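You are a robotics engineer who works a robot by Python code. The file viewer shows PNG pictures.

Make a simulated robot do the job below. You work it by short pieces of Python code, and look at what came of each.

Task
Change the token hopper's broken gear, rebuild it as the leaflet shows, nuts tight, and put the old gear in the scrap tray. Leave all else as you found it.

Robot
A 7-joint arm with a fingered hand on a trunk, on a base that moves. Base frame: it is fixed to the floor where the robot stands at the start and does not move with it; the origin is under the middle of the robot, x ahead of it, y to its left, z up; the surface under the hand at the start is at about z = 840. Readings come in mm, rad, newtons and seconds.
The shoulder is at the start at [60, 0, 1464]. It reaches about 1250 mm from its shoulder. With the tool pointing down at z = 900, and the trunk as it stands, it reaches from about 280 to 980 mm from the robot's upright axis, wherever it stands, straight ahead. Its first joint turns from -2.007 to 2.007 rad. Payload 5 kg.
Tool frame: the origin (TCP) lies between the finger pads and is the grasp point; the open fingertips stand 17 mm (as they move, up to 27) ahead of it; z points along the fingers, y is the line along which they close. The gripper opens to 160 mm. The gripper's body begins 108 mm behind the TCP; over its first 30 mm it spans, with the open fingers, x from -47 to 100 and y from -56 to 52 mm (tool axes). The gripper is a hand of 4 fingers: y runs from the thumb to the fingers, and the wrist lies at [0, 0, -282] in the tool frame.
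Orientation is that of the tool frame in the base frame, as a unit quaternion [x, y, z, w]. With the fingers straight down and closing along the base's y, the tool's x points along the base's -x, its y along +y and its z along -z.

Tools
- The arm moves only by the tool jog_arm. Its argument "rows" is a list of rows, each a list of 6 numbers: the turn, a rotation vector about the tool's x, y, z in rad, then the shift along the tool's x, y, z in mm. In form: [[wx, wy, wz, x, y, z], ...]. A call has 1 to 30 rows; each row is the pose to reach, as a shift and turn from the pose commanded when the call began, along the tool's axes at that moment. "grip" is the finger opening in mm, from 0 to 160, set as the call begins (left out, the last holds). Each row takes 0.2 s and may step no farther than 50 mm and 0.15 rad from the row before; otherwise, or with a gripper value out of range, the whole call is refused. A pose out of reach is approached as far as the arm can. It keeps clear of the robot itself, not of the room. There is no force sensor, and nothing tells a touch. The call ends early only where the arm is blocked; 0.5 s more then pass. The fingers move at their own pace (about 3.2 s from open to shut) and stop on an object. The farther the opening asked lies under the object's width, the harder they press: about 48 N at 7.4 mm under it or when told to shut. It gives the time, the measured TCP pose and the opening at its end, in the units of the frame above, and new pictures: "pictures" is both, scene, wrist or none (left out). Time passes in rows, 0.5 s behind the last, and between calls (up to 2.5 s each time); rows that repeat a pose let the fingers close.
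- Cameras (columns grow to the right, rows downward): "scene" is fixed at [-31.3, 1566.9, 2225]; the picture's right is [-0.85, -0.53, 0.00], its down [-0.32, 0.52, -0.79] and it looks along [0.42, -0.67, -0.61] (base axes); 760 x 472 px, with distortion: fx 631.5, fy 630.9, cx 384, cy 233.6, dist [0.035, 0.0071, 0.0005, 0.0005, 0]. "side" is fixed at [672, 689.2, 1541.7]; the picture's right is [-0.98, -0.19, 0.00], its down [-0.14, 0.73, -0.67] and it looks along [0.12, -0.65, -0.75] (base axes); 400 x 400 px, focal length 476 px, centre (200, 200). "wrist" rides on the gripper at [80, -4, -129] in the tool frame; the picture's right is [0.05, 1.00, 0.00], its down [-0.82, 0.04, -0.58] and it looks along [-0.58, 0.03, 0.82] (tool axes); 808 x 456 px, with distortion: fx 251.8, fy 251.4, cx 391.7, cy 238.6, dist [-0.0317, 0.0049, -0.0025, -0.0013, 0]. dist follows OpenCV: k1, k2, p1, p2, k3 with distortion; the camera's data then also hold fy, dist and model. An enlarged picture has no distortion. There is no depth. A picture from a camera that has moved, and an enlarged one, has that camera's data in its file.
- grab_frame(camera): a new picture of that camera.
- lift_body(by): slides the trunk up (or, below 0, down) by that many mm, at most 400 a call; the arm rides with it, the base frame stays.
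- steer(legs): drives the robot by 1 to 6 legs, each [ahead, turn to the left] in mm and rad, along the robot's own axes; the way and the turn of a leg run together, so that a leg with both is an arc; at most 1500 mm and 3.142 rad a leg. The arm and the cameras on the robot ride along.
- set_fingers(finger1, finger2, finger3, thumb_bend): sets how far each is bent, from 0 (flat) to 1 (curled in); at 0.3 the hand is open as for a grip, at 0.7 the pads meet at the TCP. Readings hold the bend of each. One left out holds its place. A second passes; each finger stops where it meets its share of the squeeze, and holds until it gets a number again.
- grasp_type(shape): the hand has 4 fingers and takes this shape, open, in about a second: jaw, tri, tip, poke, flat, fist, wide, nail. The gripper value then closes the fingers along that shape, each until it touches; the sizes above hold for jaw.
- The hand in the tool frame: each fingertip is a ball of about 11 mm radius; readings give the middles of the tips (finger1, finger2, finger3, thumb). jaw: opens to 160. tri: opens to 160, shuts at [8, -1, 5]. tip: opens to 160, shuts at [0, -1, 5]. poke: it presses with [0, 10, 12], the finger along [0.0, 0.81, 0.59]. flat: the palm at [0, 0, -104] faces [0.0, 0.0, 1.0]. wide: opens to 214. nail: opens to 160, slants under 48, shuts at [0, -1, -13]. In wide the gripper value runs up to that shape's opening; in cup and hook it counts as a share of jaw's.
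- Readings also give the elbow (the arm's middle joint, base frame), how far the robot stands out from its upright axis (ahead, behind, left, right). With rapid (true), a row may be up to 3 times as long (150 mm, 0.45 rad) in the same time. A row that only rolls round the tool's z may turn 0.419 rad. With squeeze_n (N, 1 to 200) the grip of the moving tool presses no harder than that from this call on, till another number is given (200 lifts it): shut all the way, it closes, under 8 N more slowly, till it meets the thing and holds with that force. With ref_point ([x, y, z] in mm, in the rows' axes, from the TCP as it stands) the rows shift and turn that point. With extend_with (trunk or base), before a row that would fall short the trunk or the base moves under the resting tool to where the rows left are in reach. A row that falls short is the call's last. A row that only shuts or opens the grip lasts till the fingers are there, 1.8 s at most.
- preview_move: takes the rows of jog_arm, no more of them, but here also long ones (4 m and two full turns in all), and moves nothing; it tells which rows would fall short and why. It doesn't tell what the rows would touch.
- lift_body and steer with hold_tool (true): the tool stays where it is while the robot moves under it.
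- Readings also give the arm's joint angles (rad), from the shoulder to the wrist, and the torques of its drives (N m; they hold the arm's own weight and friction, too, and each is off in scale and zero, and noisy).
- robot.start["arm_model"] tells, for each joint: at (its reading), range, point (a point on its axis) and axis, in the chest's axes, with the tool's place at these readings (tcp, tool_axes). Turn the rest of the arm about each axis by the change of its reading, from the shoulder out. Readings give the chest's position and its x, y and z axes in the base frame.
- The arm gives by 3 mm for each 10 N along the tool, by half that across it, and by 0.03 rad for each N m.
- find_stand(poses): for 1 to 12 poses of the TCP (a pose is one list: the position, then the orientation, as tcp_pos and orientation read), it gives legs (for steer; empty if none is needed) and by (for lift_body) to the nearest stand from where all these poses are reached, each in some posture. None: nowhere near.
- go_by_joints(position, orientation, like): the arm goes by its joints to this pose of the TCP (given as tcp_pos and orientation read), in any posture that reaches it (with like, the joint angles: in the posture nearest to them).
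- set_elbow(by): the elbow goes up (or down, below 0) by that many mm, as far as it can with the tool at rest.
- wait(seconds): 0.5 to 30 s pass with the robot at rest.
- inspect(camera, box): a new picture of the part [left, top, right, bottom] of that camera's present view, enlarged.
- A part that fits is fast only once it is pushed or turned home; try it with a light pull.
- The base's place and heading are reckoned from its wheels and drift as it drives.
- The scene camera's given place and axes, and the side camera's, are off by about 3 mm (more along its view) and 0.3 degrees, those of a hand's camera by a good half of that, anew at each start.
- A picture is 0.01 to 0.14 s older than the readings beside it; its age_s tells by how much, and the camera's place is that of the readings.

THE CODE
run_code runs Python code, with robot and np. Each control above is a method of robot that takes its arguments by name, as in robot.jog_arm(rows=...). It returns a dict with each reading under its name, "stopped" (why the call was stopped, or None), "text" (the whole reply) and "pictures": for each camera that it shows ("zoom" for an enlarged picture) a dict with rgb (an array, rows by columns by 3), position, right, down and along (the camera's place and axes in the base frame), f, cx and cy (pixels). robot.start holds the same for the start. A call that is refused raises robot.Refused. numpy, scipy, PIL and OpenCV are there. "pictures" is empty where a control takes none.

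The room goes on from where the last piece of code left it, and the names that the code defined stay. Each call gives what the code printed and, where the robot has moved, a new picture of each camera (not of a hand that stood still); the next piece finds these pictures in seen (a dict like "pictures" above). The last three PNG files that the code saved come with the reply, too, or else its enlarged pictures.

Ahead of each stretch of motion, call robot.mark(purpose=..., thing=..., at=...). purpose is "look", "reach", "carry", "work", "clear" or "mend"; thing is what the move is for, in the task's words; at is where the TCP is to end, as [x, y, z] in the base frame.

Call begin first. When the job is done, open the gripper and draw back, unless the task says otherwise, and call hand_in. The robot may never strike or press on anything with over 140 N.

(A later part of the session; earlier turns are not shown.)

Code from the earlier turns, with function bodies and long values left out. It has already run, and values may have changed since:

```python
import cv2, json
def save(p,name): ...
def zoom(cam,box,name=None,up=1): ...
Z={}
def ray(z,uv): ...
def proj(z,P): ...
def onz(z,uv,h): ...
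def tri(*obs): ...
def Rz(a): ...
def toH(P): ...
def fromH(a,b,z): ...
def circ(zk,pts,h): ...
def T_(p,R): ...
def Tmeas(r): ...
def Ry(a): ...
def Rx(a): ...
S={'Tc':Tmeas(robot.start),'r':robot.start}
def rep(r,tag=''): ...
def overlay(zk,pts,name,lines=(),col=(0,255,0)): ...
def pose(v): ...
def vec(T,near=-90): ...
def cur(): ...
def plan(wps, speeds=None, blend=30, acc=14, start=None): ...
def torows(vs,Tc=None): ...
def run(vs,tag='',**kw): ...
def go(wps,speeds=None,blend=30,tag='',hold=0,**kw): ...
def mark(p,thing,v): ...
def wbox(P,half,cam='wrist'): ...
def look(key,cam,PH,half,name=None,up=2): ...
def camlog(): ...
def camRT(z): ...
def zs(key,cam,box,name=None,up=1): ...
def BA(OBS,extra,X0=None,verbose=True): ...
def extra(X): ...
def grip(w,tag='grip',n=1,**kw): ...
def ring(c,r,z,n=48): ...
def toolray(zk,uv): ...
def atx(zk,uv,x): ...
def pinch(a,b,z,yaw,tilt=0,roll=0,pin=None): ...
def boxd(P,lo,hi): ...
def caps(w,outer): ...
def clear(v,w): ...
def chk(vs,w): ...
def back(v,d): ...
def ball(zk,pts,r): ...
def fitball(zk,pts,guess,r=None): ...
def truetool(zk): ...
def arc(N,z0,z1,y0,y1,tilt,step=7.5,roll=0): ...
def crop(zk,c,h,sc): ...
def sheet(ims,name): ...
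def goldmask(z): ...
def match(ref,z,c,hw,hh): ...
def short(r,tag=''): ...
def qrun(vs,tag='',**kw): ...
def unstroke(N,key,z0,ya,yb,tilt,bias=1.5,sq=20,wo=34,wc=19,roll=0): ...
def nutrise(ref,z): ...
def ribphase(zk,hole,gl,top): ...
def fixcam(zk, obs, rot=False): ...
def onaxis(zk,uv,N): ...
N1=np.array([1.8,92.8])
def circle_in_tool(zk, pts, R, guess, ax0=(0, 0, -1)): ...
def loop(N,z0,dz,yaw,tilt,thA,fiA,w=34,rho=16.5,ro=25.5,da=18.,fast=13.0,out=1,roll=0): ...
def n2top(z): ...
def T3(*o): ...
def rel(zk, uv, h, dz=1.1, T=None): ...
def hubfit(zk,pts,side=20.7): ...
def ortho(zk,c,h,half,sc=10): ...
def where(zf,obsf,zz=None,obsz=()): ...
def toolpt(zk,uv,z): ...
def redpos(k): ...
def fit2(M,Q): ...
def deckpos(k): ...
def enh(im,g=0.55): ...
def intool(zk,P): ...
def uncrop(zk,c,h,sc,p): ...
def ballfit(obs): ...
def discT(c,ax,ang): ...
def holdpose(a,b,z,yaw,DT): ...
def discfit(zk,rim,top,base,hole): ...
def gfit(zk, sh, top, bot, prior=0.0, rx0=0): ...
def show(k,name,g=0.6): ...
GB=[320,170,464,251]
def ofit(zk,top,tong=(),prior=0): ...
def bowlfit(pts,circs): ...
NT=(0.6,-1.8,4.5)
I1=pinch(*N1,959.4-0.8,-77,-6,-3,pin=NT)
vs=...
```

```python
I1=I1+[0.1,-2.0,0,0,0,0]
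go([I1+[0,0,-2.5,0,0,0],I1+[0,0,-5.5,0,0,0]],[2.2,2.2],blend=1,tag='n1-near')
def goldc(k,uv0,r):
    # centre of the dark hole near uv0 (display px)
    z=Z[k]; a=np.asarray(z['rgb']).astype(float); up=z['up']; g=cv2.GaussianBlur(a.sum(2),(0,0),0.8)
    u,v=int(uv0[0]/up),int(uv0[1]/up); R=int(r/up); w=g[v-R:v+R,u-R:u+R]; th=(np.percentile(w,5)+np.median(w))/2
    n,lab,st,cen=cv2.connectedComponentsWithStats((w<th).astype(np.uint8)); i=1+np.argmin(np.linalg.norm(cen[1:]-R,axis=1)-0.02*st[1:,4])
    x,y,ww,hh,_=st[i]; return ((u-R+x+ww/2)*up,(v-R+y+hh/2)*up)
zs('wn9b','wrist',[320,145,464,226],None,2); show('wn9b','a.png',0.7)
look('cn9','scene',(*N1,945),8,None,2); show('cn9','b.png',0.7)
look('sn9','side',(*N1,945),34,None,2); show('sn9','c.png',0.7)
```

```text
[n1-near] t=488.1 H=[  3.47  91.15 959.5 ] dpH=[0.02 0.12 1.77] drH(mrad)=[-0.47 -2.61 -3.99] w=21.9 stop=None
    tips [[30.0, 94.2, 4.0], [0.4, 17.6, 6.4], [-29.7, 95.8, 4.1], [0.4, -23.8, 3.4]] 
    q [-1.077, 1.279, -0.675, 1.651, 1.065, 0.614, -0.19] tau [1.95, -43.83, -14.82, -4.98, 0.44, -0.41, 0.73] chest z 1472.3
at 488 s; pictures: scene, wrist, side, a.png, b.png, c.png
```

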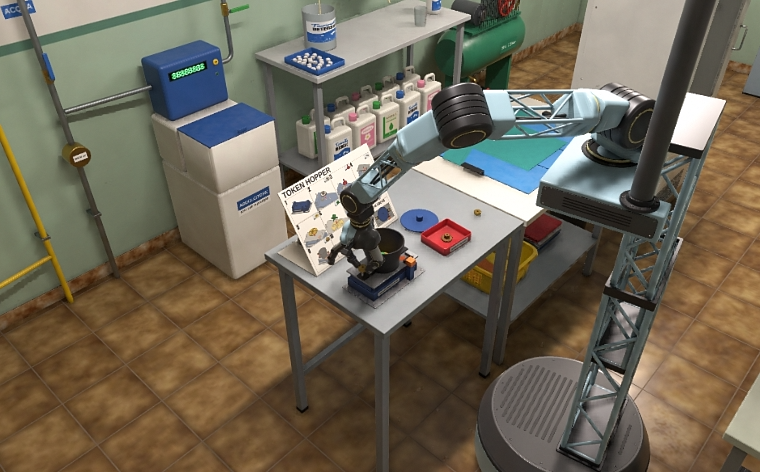

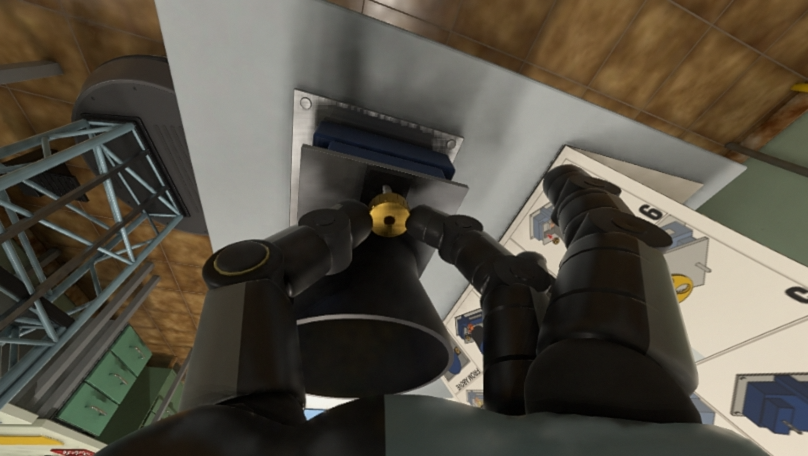

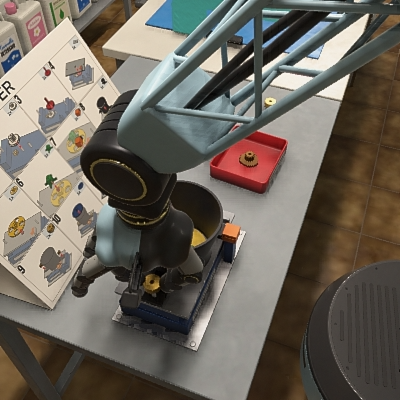

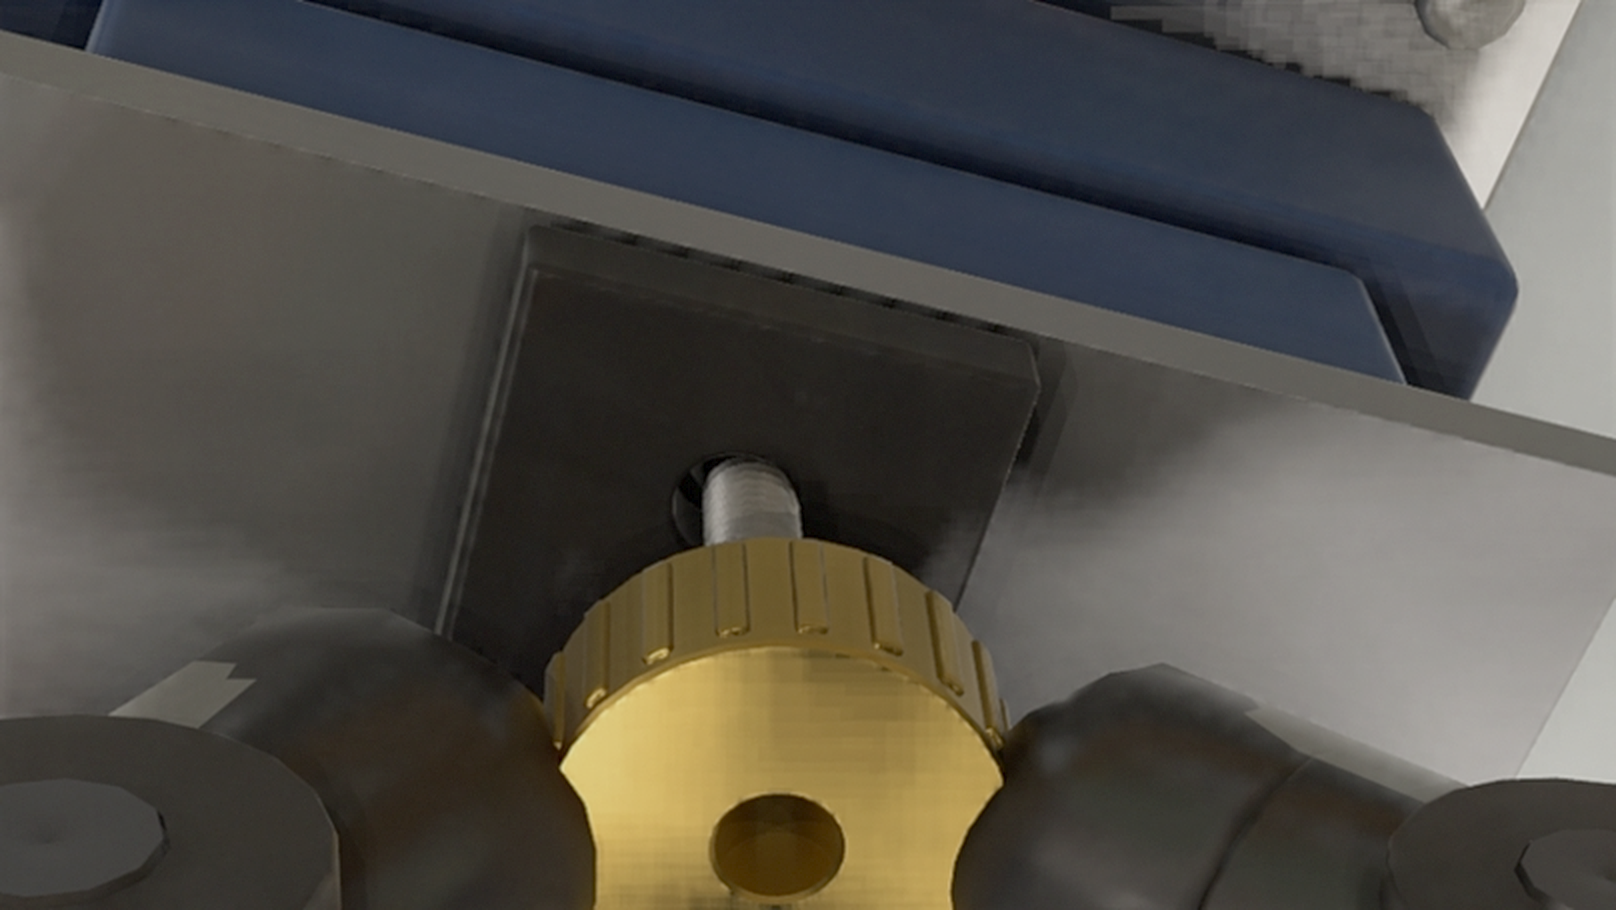

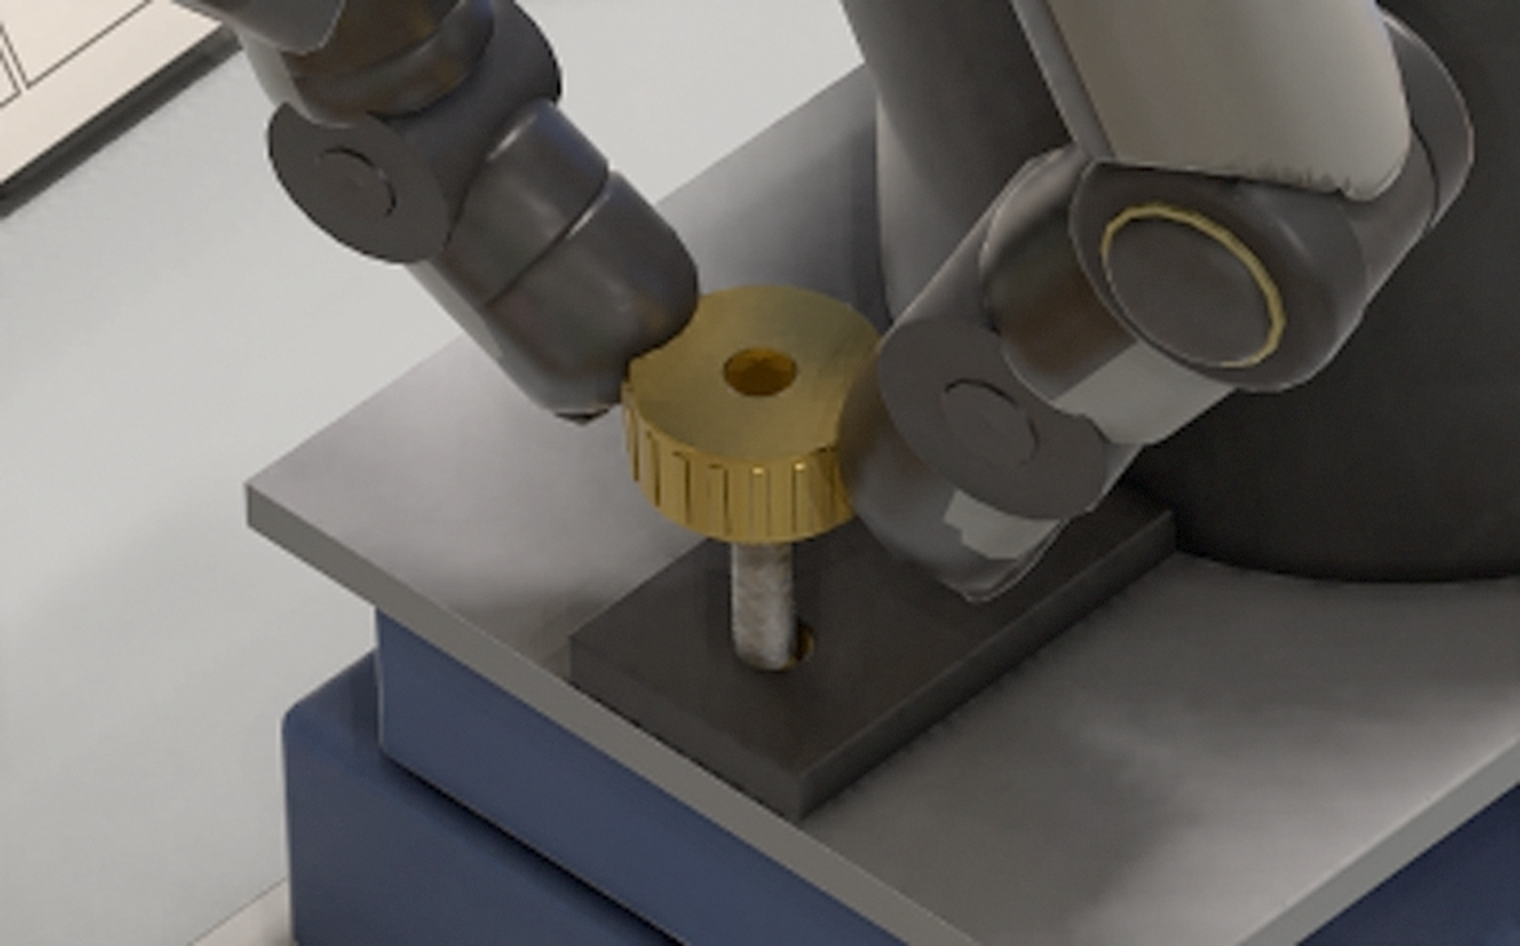

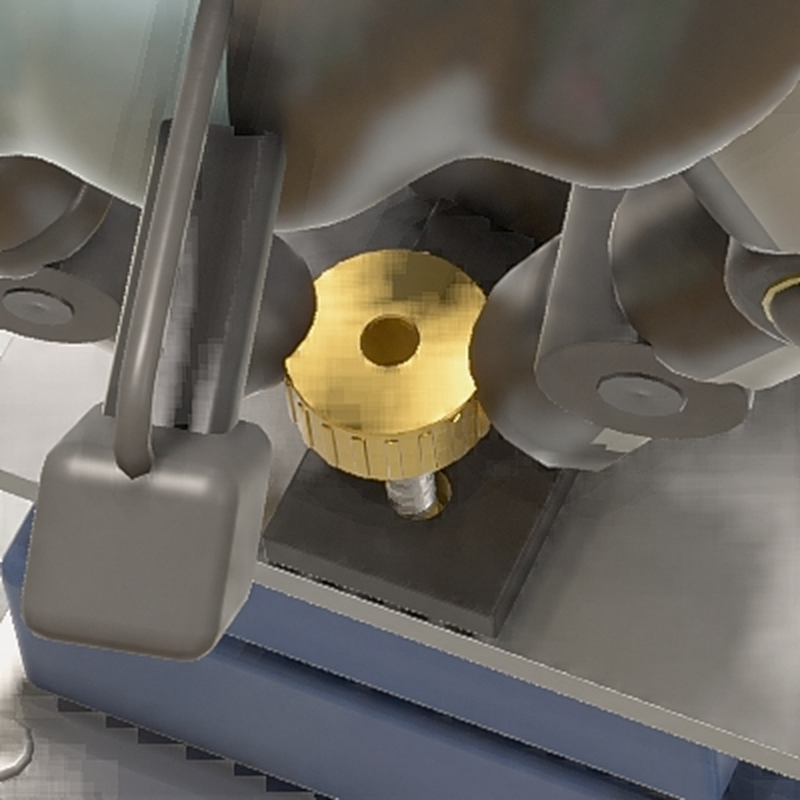

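```python
print(T3(('cn9',(760,371)),('sn9',(390,340))),[ (onaxis(k,uv,N1)-[*N1,0]).round(2) for k,uv in (('cn9',(760,371)),('sn9',(390,340)),('wn9b',(778,848)),('wn9b',(752,520)))])
go([I1+[0,0,-11,0,0,0]],[2.5],tag='n1-enter')
zs('wn10','wrist',GB,None,2); d,sc=match(Z['wn8'],Z['wn10'],(388,250),70,70); print(d,sc)
if np.abs(d).max()<=4 and (Tmeas(S['r'])[2,3]-S['Tc'][2,3])<3:
    go([I1+[0,0,-20,0,0,0]],[3],tag='n1-thread')
zs('wn11','wrist',GB,None,2); print(match(Z['wn8'],Z['wn11'],(388,250),70,70)); show('wn11','a.png',0.7)
look('cn11','scene',(*N1,945),8,None,2); show('cn11','b.png',0.7)
look('sn11','side',(*N1,945),34,None,2); show('sn11','c.png',0.7)
```

```text
(array([  2.5,  91.8, 957. ]), np.float64(0.1)) [array([ -0.19,  -0.2 , 958.04]), array([  0.12,   0.08, 958.84]), array([  0.64,   0.22, 957.54]), array([  0.55,   0.19, 923.6 ])]
[n1-enter] t=489.0 H=[  4.56  90.24 953.8 ] dpH=[ 1.11 -0.8   1.57] drH(mrad)=[-0.47 -2.61 -3.99] w=21.9 stop=None
    tips [[30.0, 94.2, 4.0], [0.4, 17.6, 6.4], [-29.7, 95.8, 4.1], [0.4, -23.8, 3.4]] 
    q [-1.073, 1.288, -0.67, 1.644, 1.066, 0.611, -0.19] tau [2.06, -44.14, -15.61, -5.28, 0.37, -0.55, 0.73] chest z 1472.3
[ 0. -4.] 0.6759694218635559
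[n1-thread] t=490.1 H=[  3.42  91.96 945.  ] dpH=[-0.03  0.92  1.77] drH(mrad)=[-0.47 -2.61 -3.99] w=21.9 stop=None
    tips [[30.0, 94.2, 4.0], [0.4, 17.6, 6.4], [-29.7, 95.8, 4.1], [0.4, -23.8, 3.4]] 
    q [-1.068, 1.299, -0.66, 1.637, 1.07, 0.6, -0.19] tau [2.96, -41.78, -15.38, -2.94, -0.1, -0.38, 0.75] chest z 1472.4
(array([ 1., -8.]), 0.6627158522605896)
at 490 s; pictures: scene, wrist, side, a.png, b.png, c.png
```

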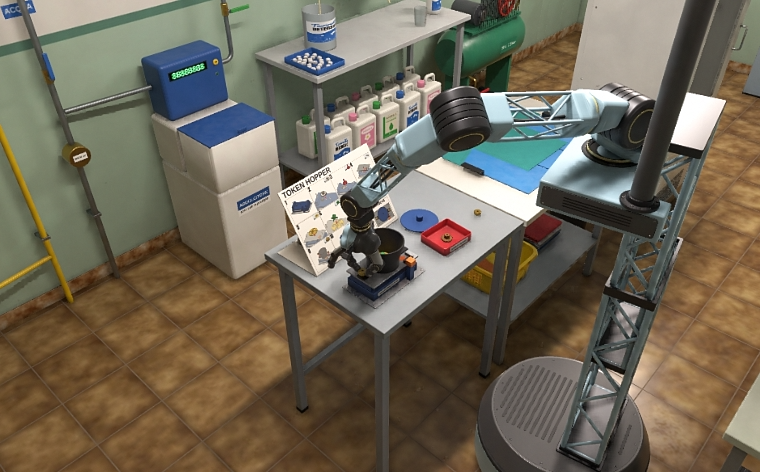

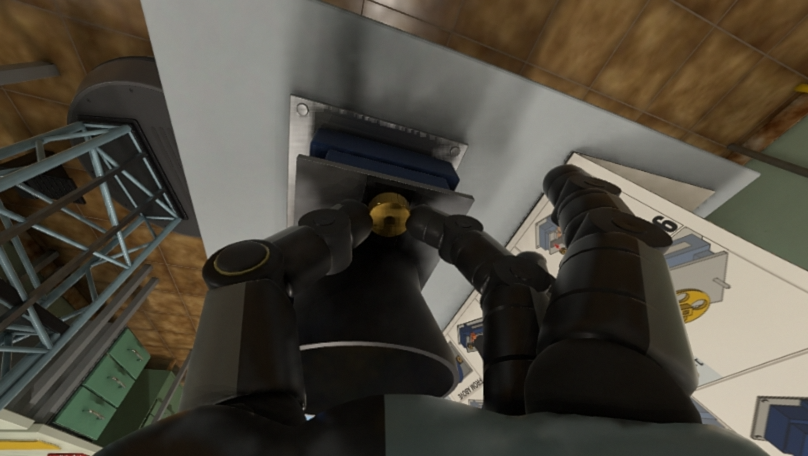

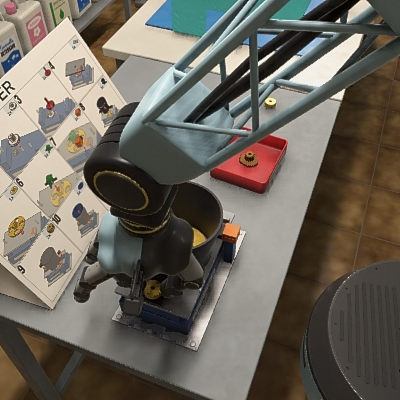

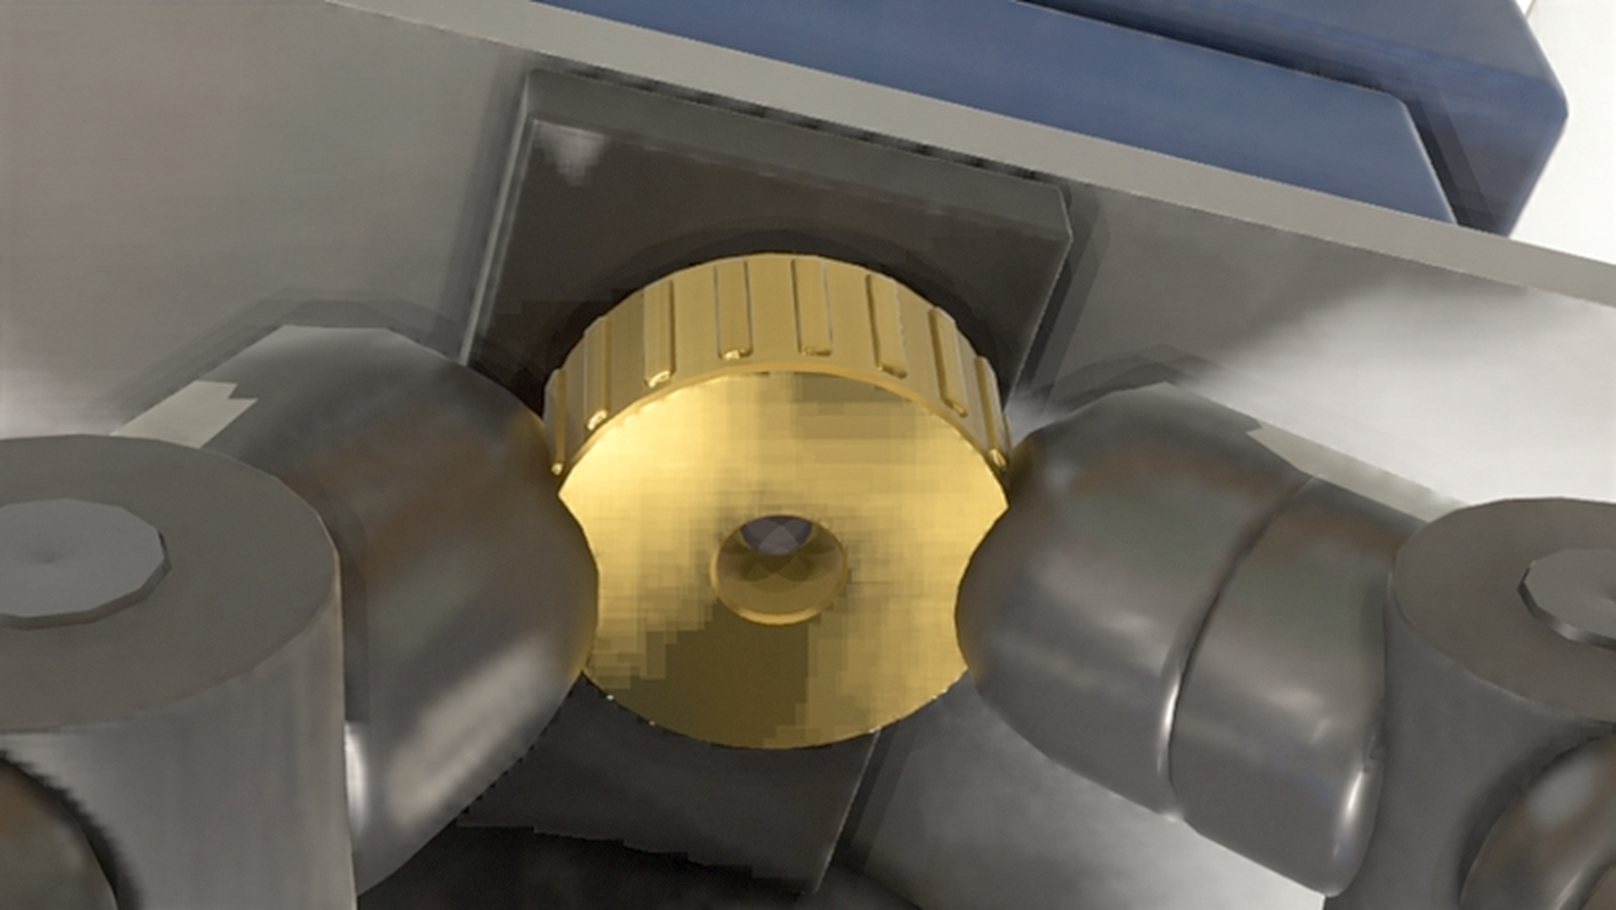

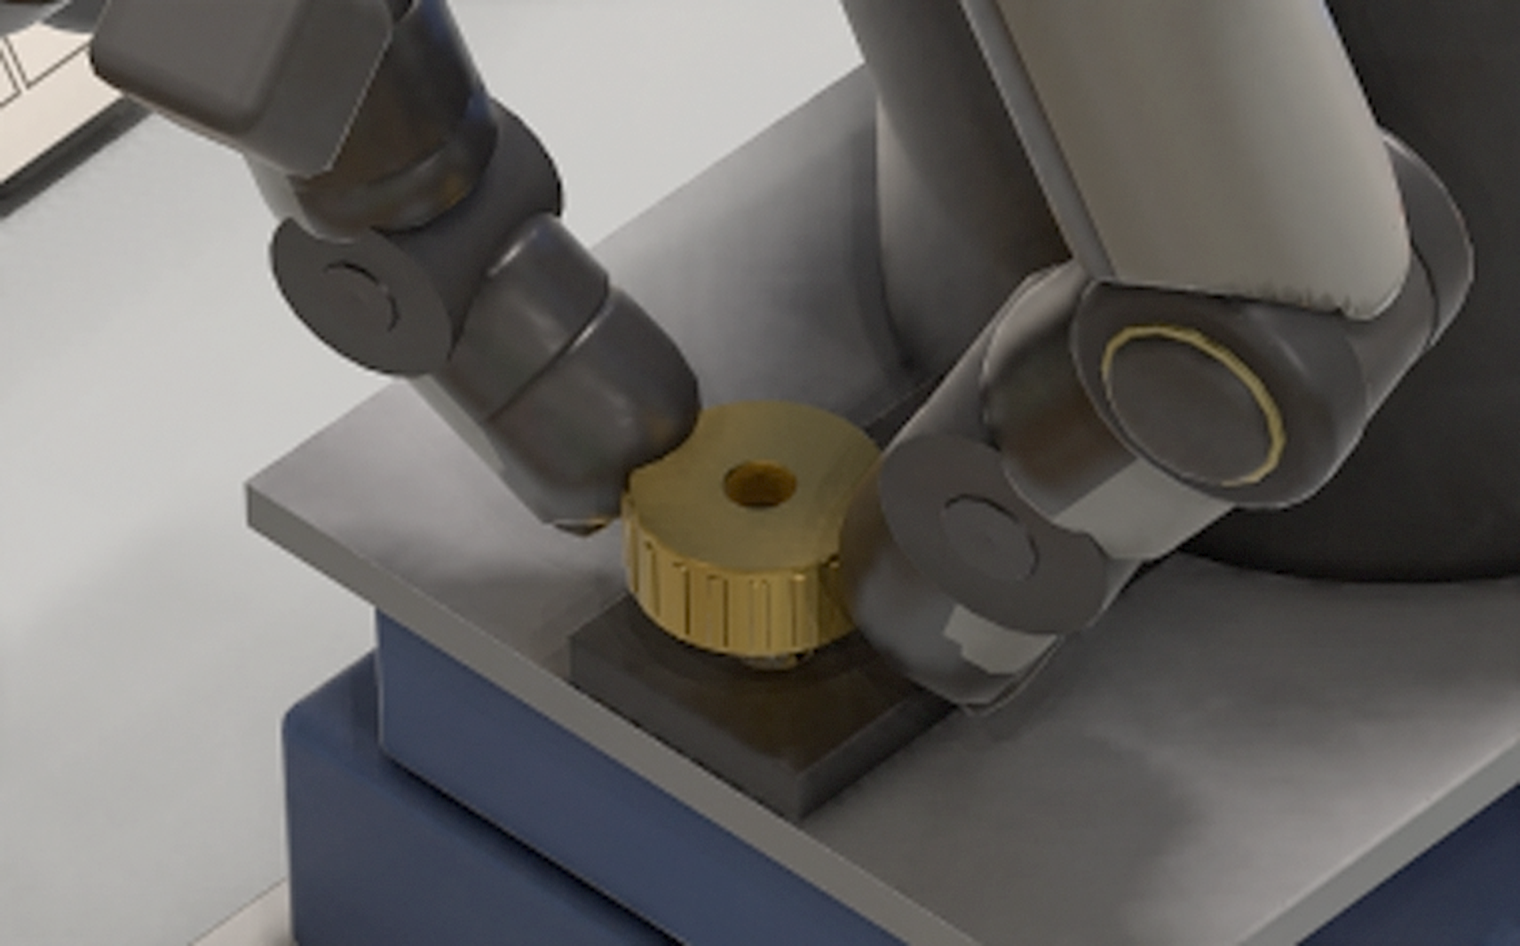

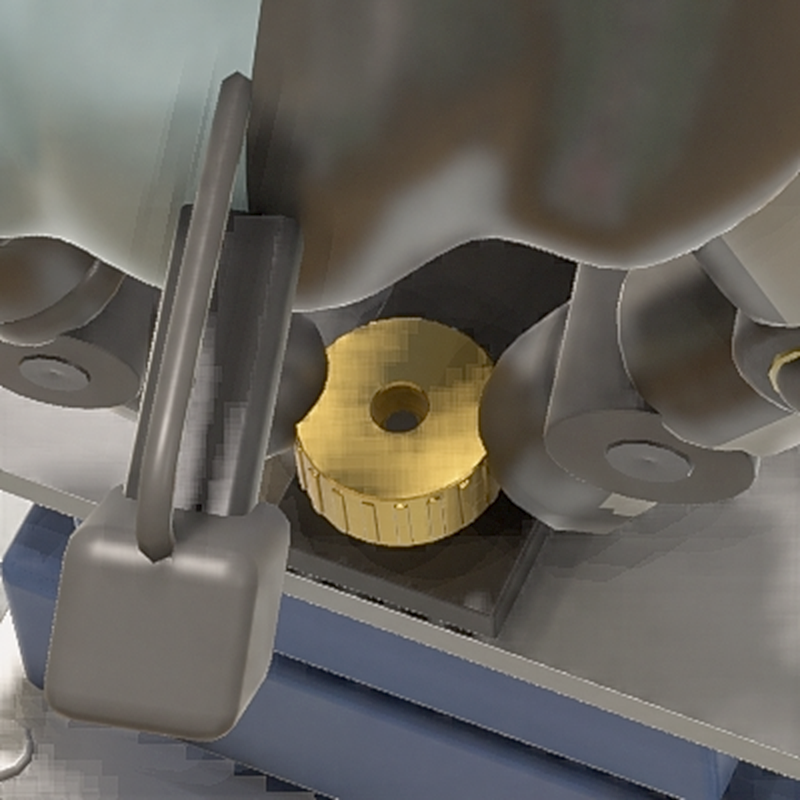

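```python
print('top',onaxis('cn11',(760,484),N1).round(2),onaxis('sn11',(400,406),N1).round(2))
c=cur(); T=pose(c); piv=np.linalg.inv(T)@np.r_[fromH(N1[0]+0.1,N1[1]-1.4,941),1]; print(piv)
mark('work','first nut',c)
vs=[pinch(N1[0]+0.1,N1[1]-1.4,941-0.1*i,y,-6,-3,pin=piv[:3]) for i,y in enumerate((-80,-86,-92,-97,-99))]
chk(vs,24)
run(vs,'n1-catch')
zs('wn12','wrist',GB,None,2); show('wn12','a.png',0.7)
look('cn12','scene',(*N1,945),8,None,2); show('cn12','b.png',0.7)
L=loop(N1,943,-0.4,-90,-30,(235,112),(68,-55),out=-1,roll=-1,rho=15.5); chk(L,34); print(len(L),np.round(L,1)[[0,-1]])
```

```text
top [  1.83  92.83 943.53] [  1.88  92.85 943.54]
[ 0.93 -1.54  2.06  1.  ]
5 rows; clearance bowl,deck,orange,rib,leaflet,table,boxes [  2.8   5.4 116.1 152.7  79.   76.2  16. ] [4 4 0 0 4 4 4]
[n1-catch] t=491.3 H=[  3.29  91.02 946.2 ] dpH=[0.09 0.53 3.37] drH(mrad)=[-1.06 -0.46 -1.49] w=21.9 stop=None
    tips [[30.0, 94.2, 4.0], [0.4, 17.6, 6.4], [-29.7, 95.8, 4.1], [0.4, -23.8, 3.4]] 
    q [-1.103, 1.351, -0.742, 1.599, 1.115, 0.721, 0.188] tau [3.14, -41.82, -17.91, -3.96, 0.08, -0.88, 0.59] chest z 1473.4
25 rows; clearance bowl,deck,orange,rib,leaflet,table,boxes [  5.9   3.3 101.8 138.8  56.1  65.3  17.7] [10  9 10 11 21 24  9]
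25 [[ -6.4 118.5 946.6 -90.  -30.   -1. ]
 [  2.9 118.5 946.2 -90.  -30.   -1. ]]
at 491 s; pictures: scene, wrist, side, a.png, b.png
```

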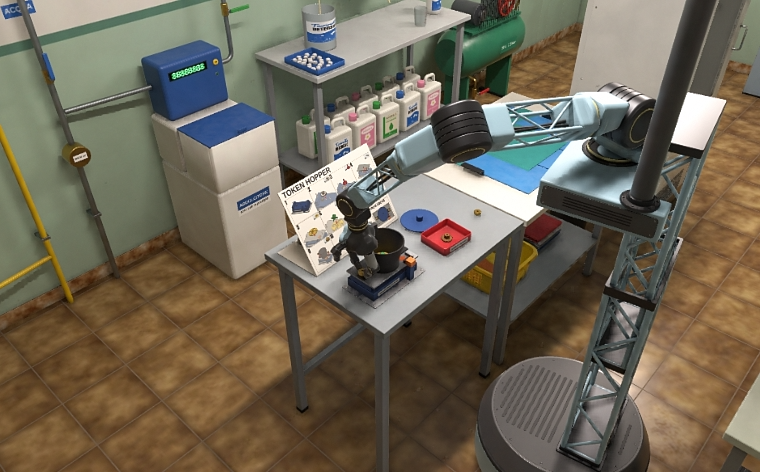

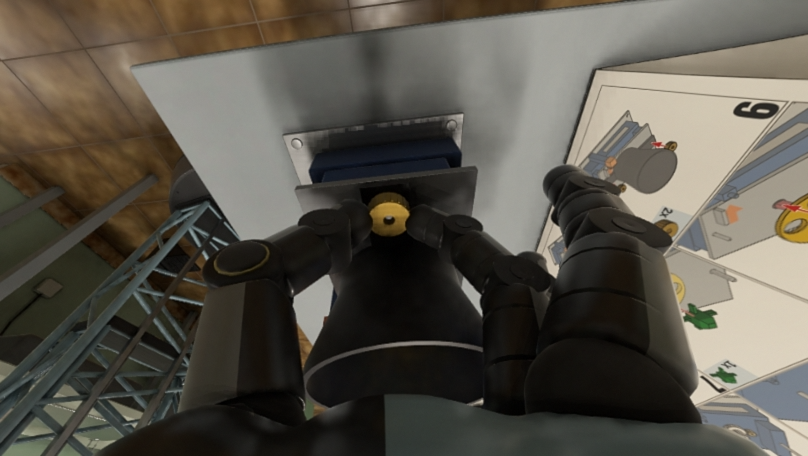

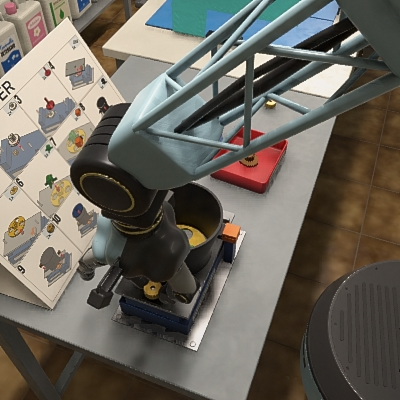

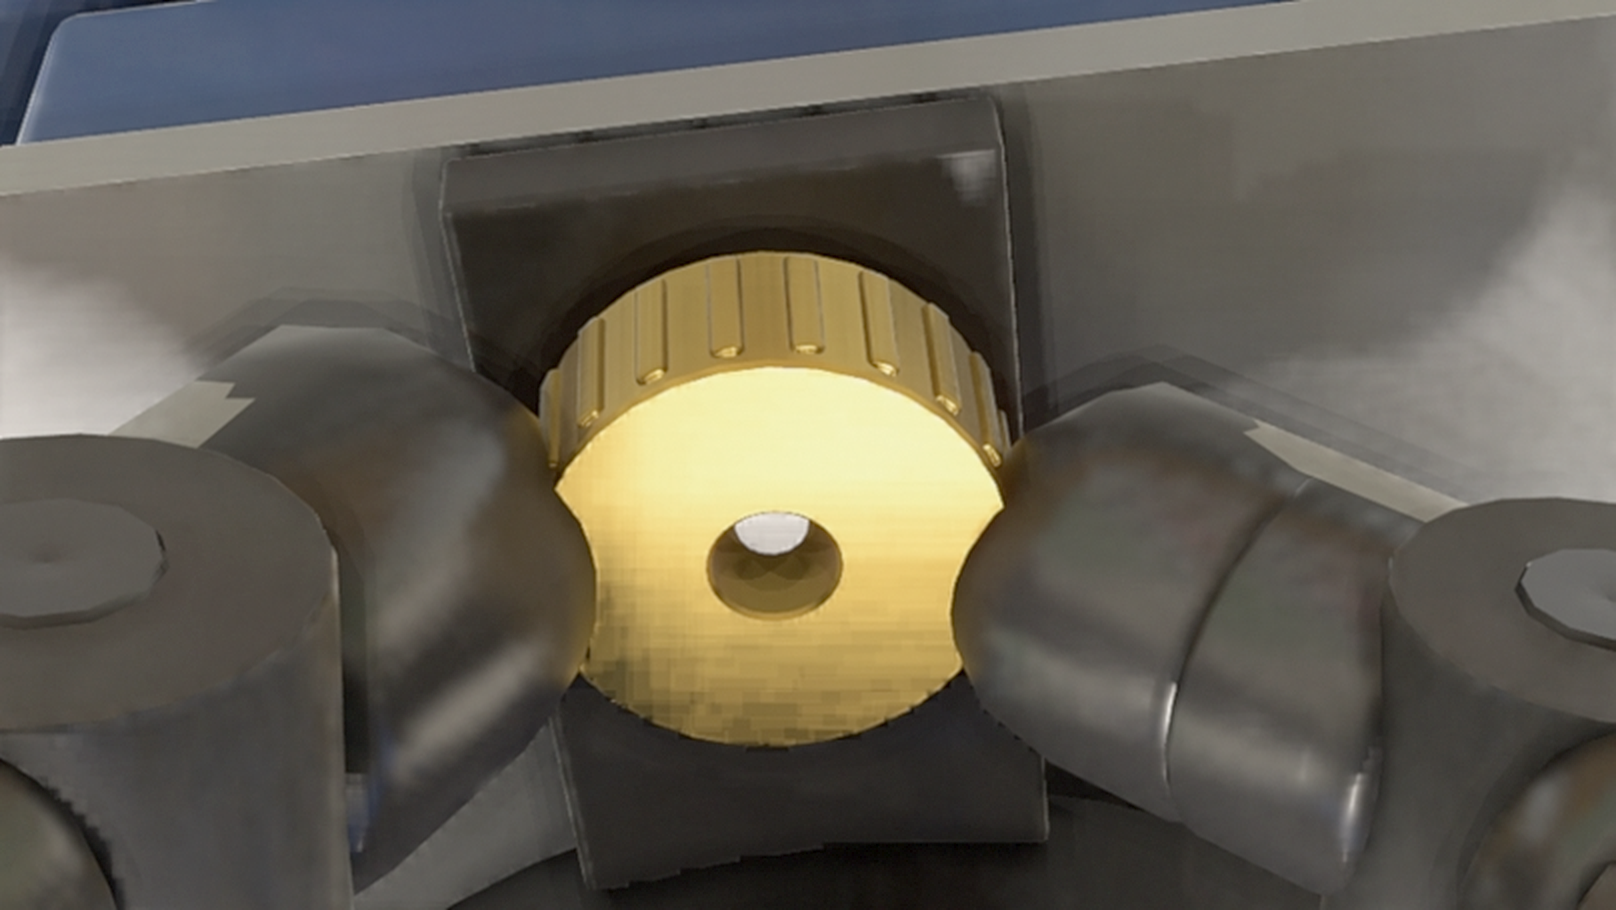

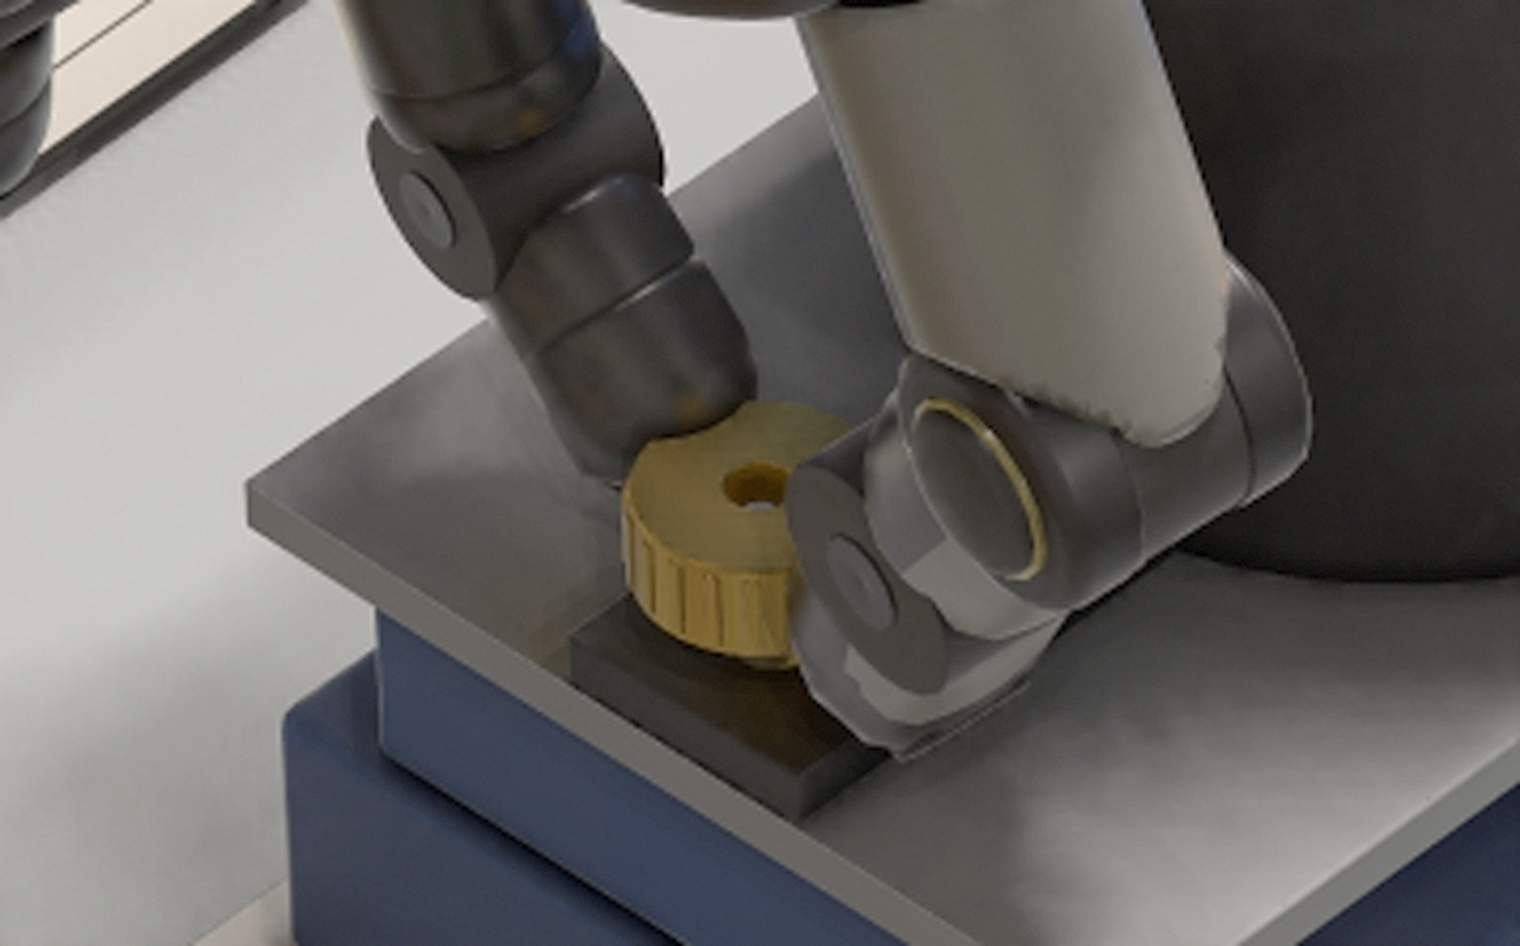

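```python
def L1(rise): return loop(N1,941+0.5*rise,-0.35,-90,-30,(235,112),(68,-55),out=-1,roll=-1,rho=15.5)
L=L1(4.0); c=cur()
pre=[c+[0,0,1,1,0,0],c+[0,0.5,2,3,0,0]]
pre+=plan([pinch(N1[0]+1,N1[1]+10,944,-91,-18,-2),L[-1]+[0,0,0.3,0,0,0]],[38,38],blend=20,acc=20,start=pre[-1])
chk(pre,30)
run(pre,'n1-lean',grip=34,squeeze_n=48)
run(L,'n1-loop1')
look('cn13','scene',(*N1,945),8,None,2); show('cn13','a.png',0.7)
look('wn13','wrist',(*N1,940),22,None,2); show('wn13','b.png',0.7)
```

```text
8 rows; clearance bowl,deck,orange,rib,leaflet,table,boxes [  4.2   7.3 125.  154.9  74.9  65.7  16.8] [0 0 1 0 7 7 0]
[n1-lean] t=493.3 H=[  3.38 119.02 948.7 ] dpH=[0.5  0.48 2.11] drH(mrad)=[ 0.33  3.12 -3.  ] w=34.7 stop=None
    tips [[29.8, 124.6, -14.4], [-0.5, 26.9, 6.2], [-30.2, 120.5, -10.3], [-0.2, -28.6, 3.7]] 
    q [-1.183, 1.581, -0.932, 1.201, 0.759, 1.162, 0.515] tau [1.5, -45.48, -18.07, -4.22, -0.58, 0.4, 0.83] chest z 1472.7
[n1-loop1] t=498.8 H=[  4.83 119.4  948.6 ] dpH=[1.96 0.86 2.31] drH(mrad)=[ 1.82  1.89 -2.66] w=32.8 stop=None
    tips [[29.8, 124.7, -15.3], [-0.5, 26.9, 6.2], [-30.4, 125.4, -14.7], [-0.1, -27.2, 3.2]] 
    q [-1.183, 1.581, -0.93, 1.197, 0.757, 1.161, 0.517] tau [1.66, -46.15, -17.91, -3.73, -0.62, 0.43, 0.82] chest z 1473.0
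at 499 s; pictures: scene, wrist, side, a.png, b.png
```

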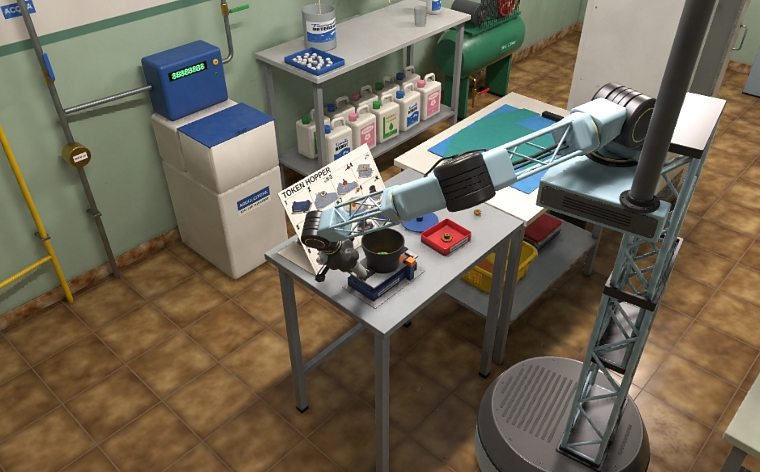

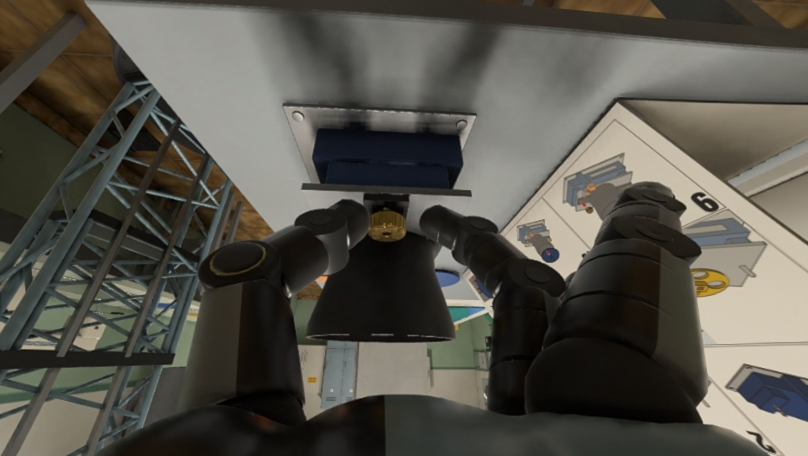

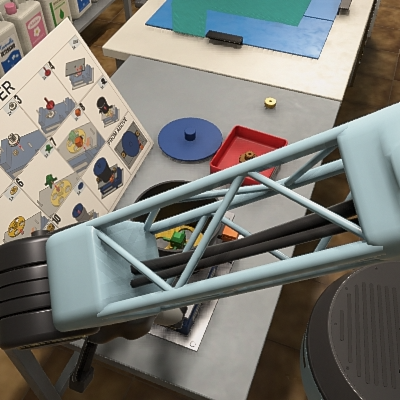

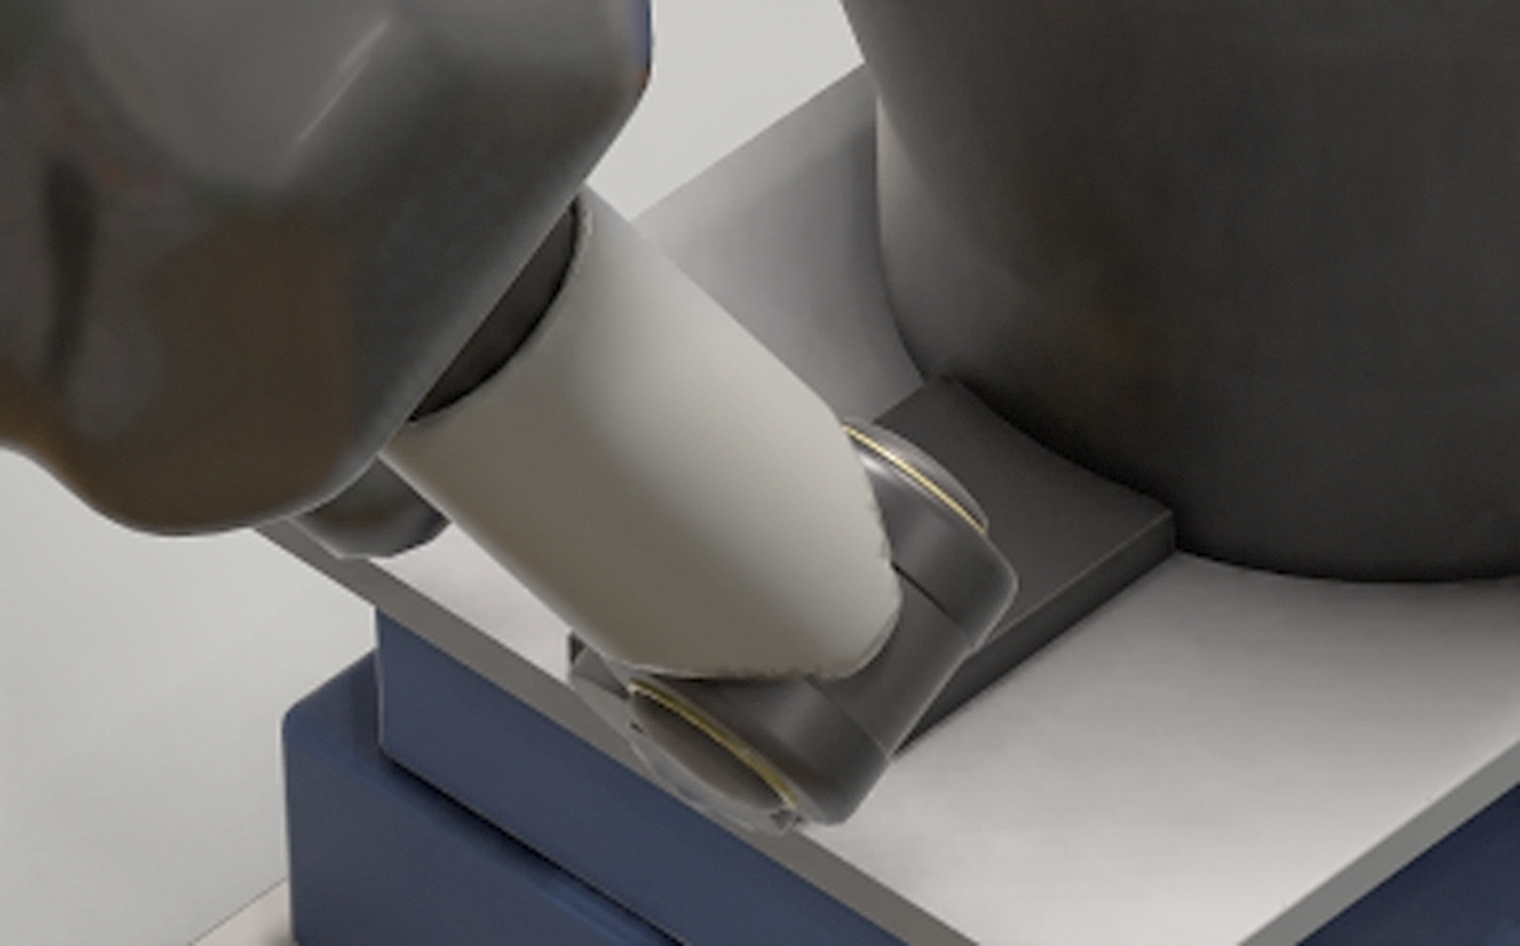

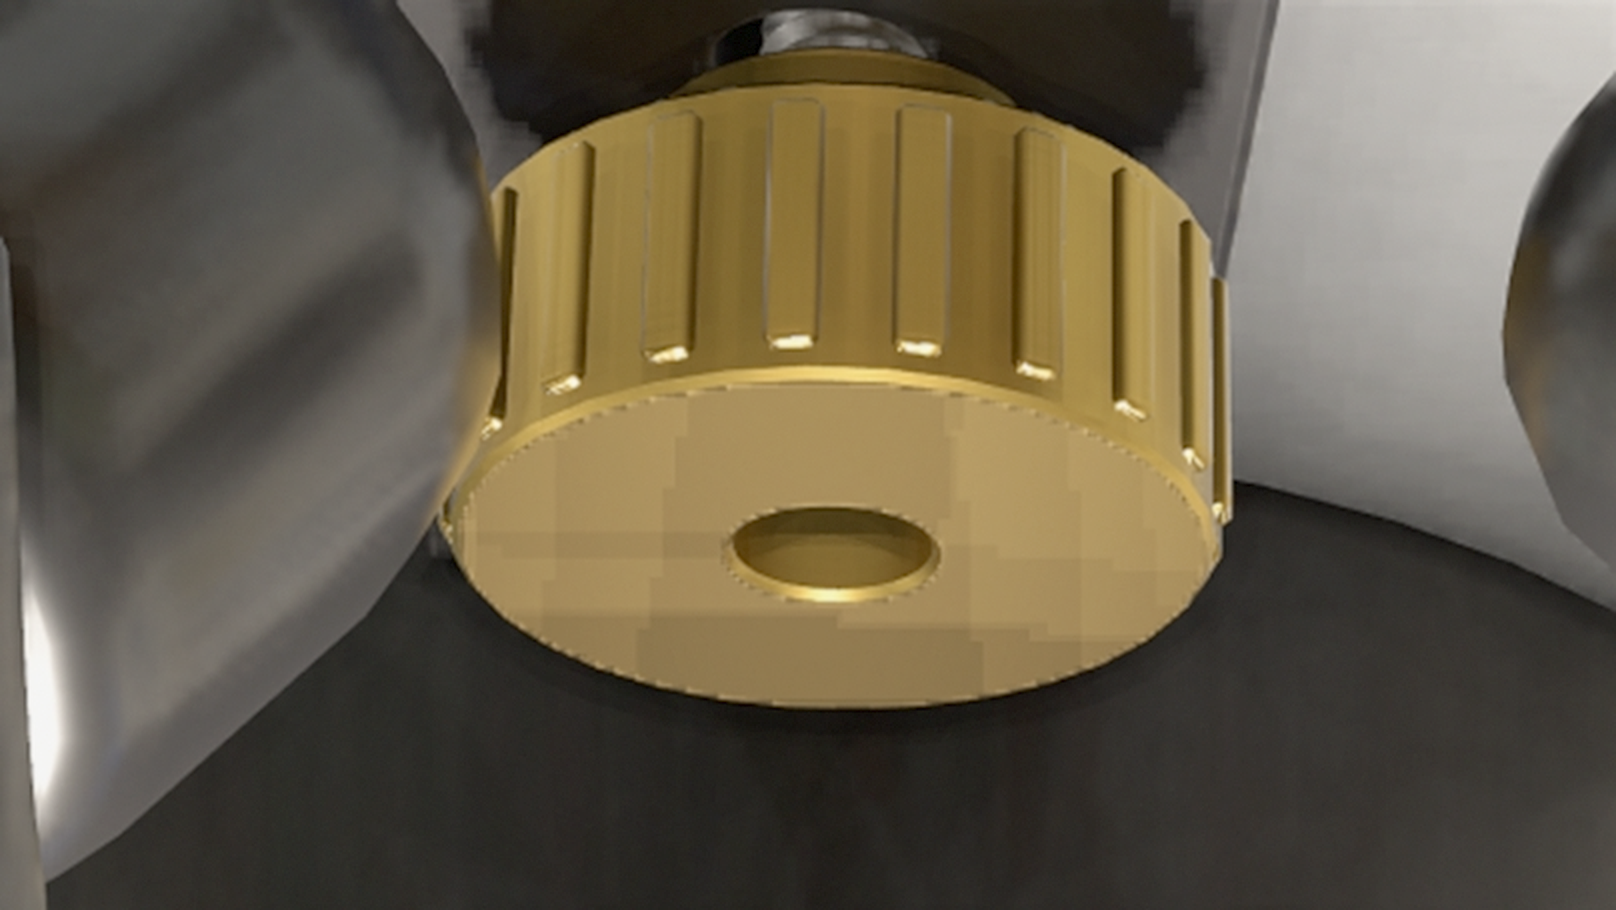

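```python
NB=[340,186,440,243]
zs('wn14','wrist',NB,None,2); show('wn14','a.png',0.5)
```

```text
at 499 s; pictures: a.png
```

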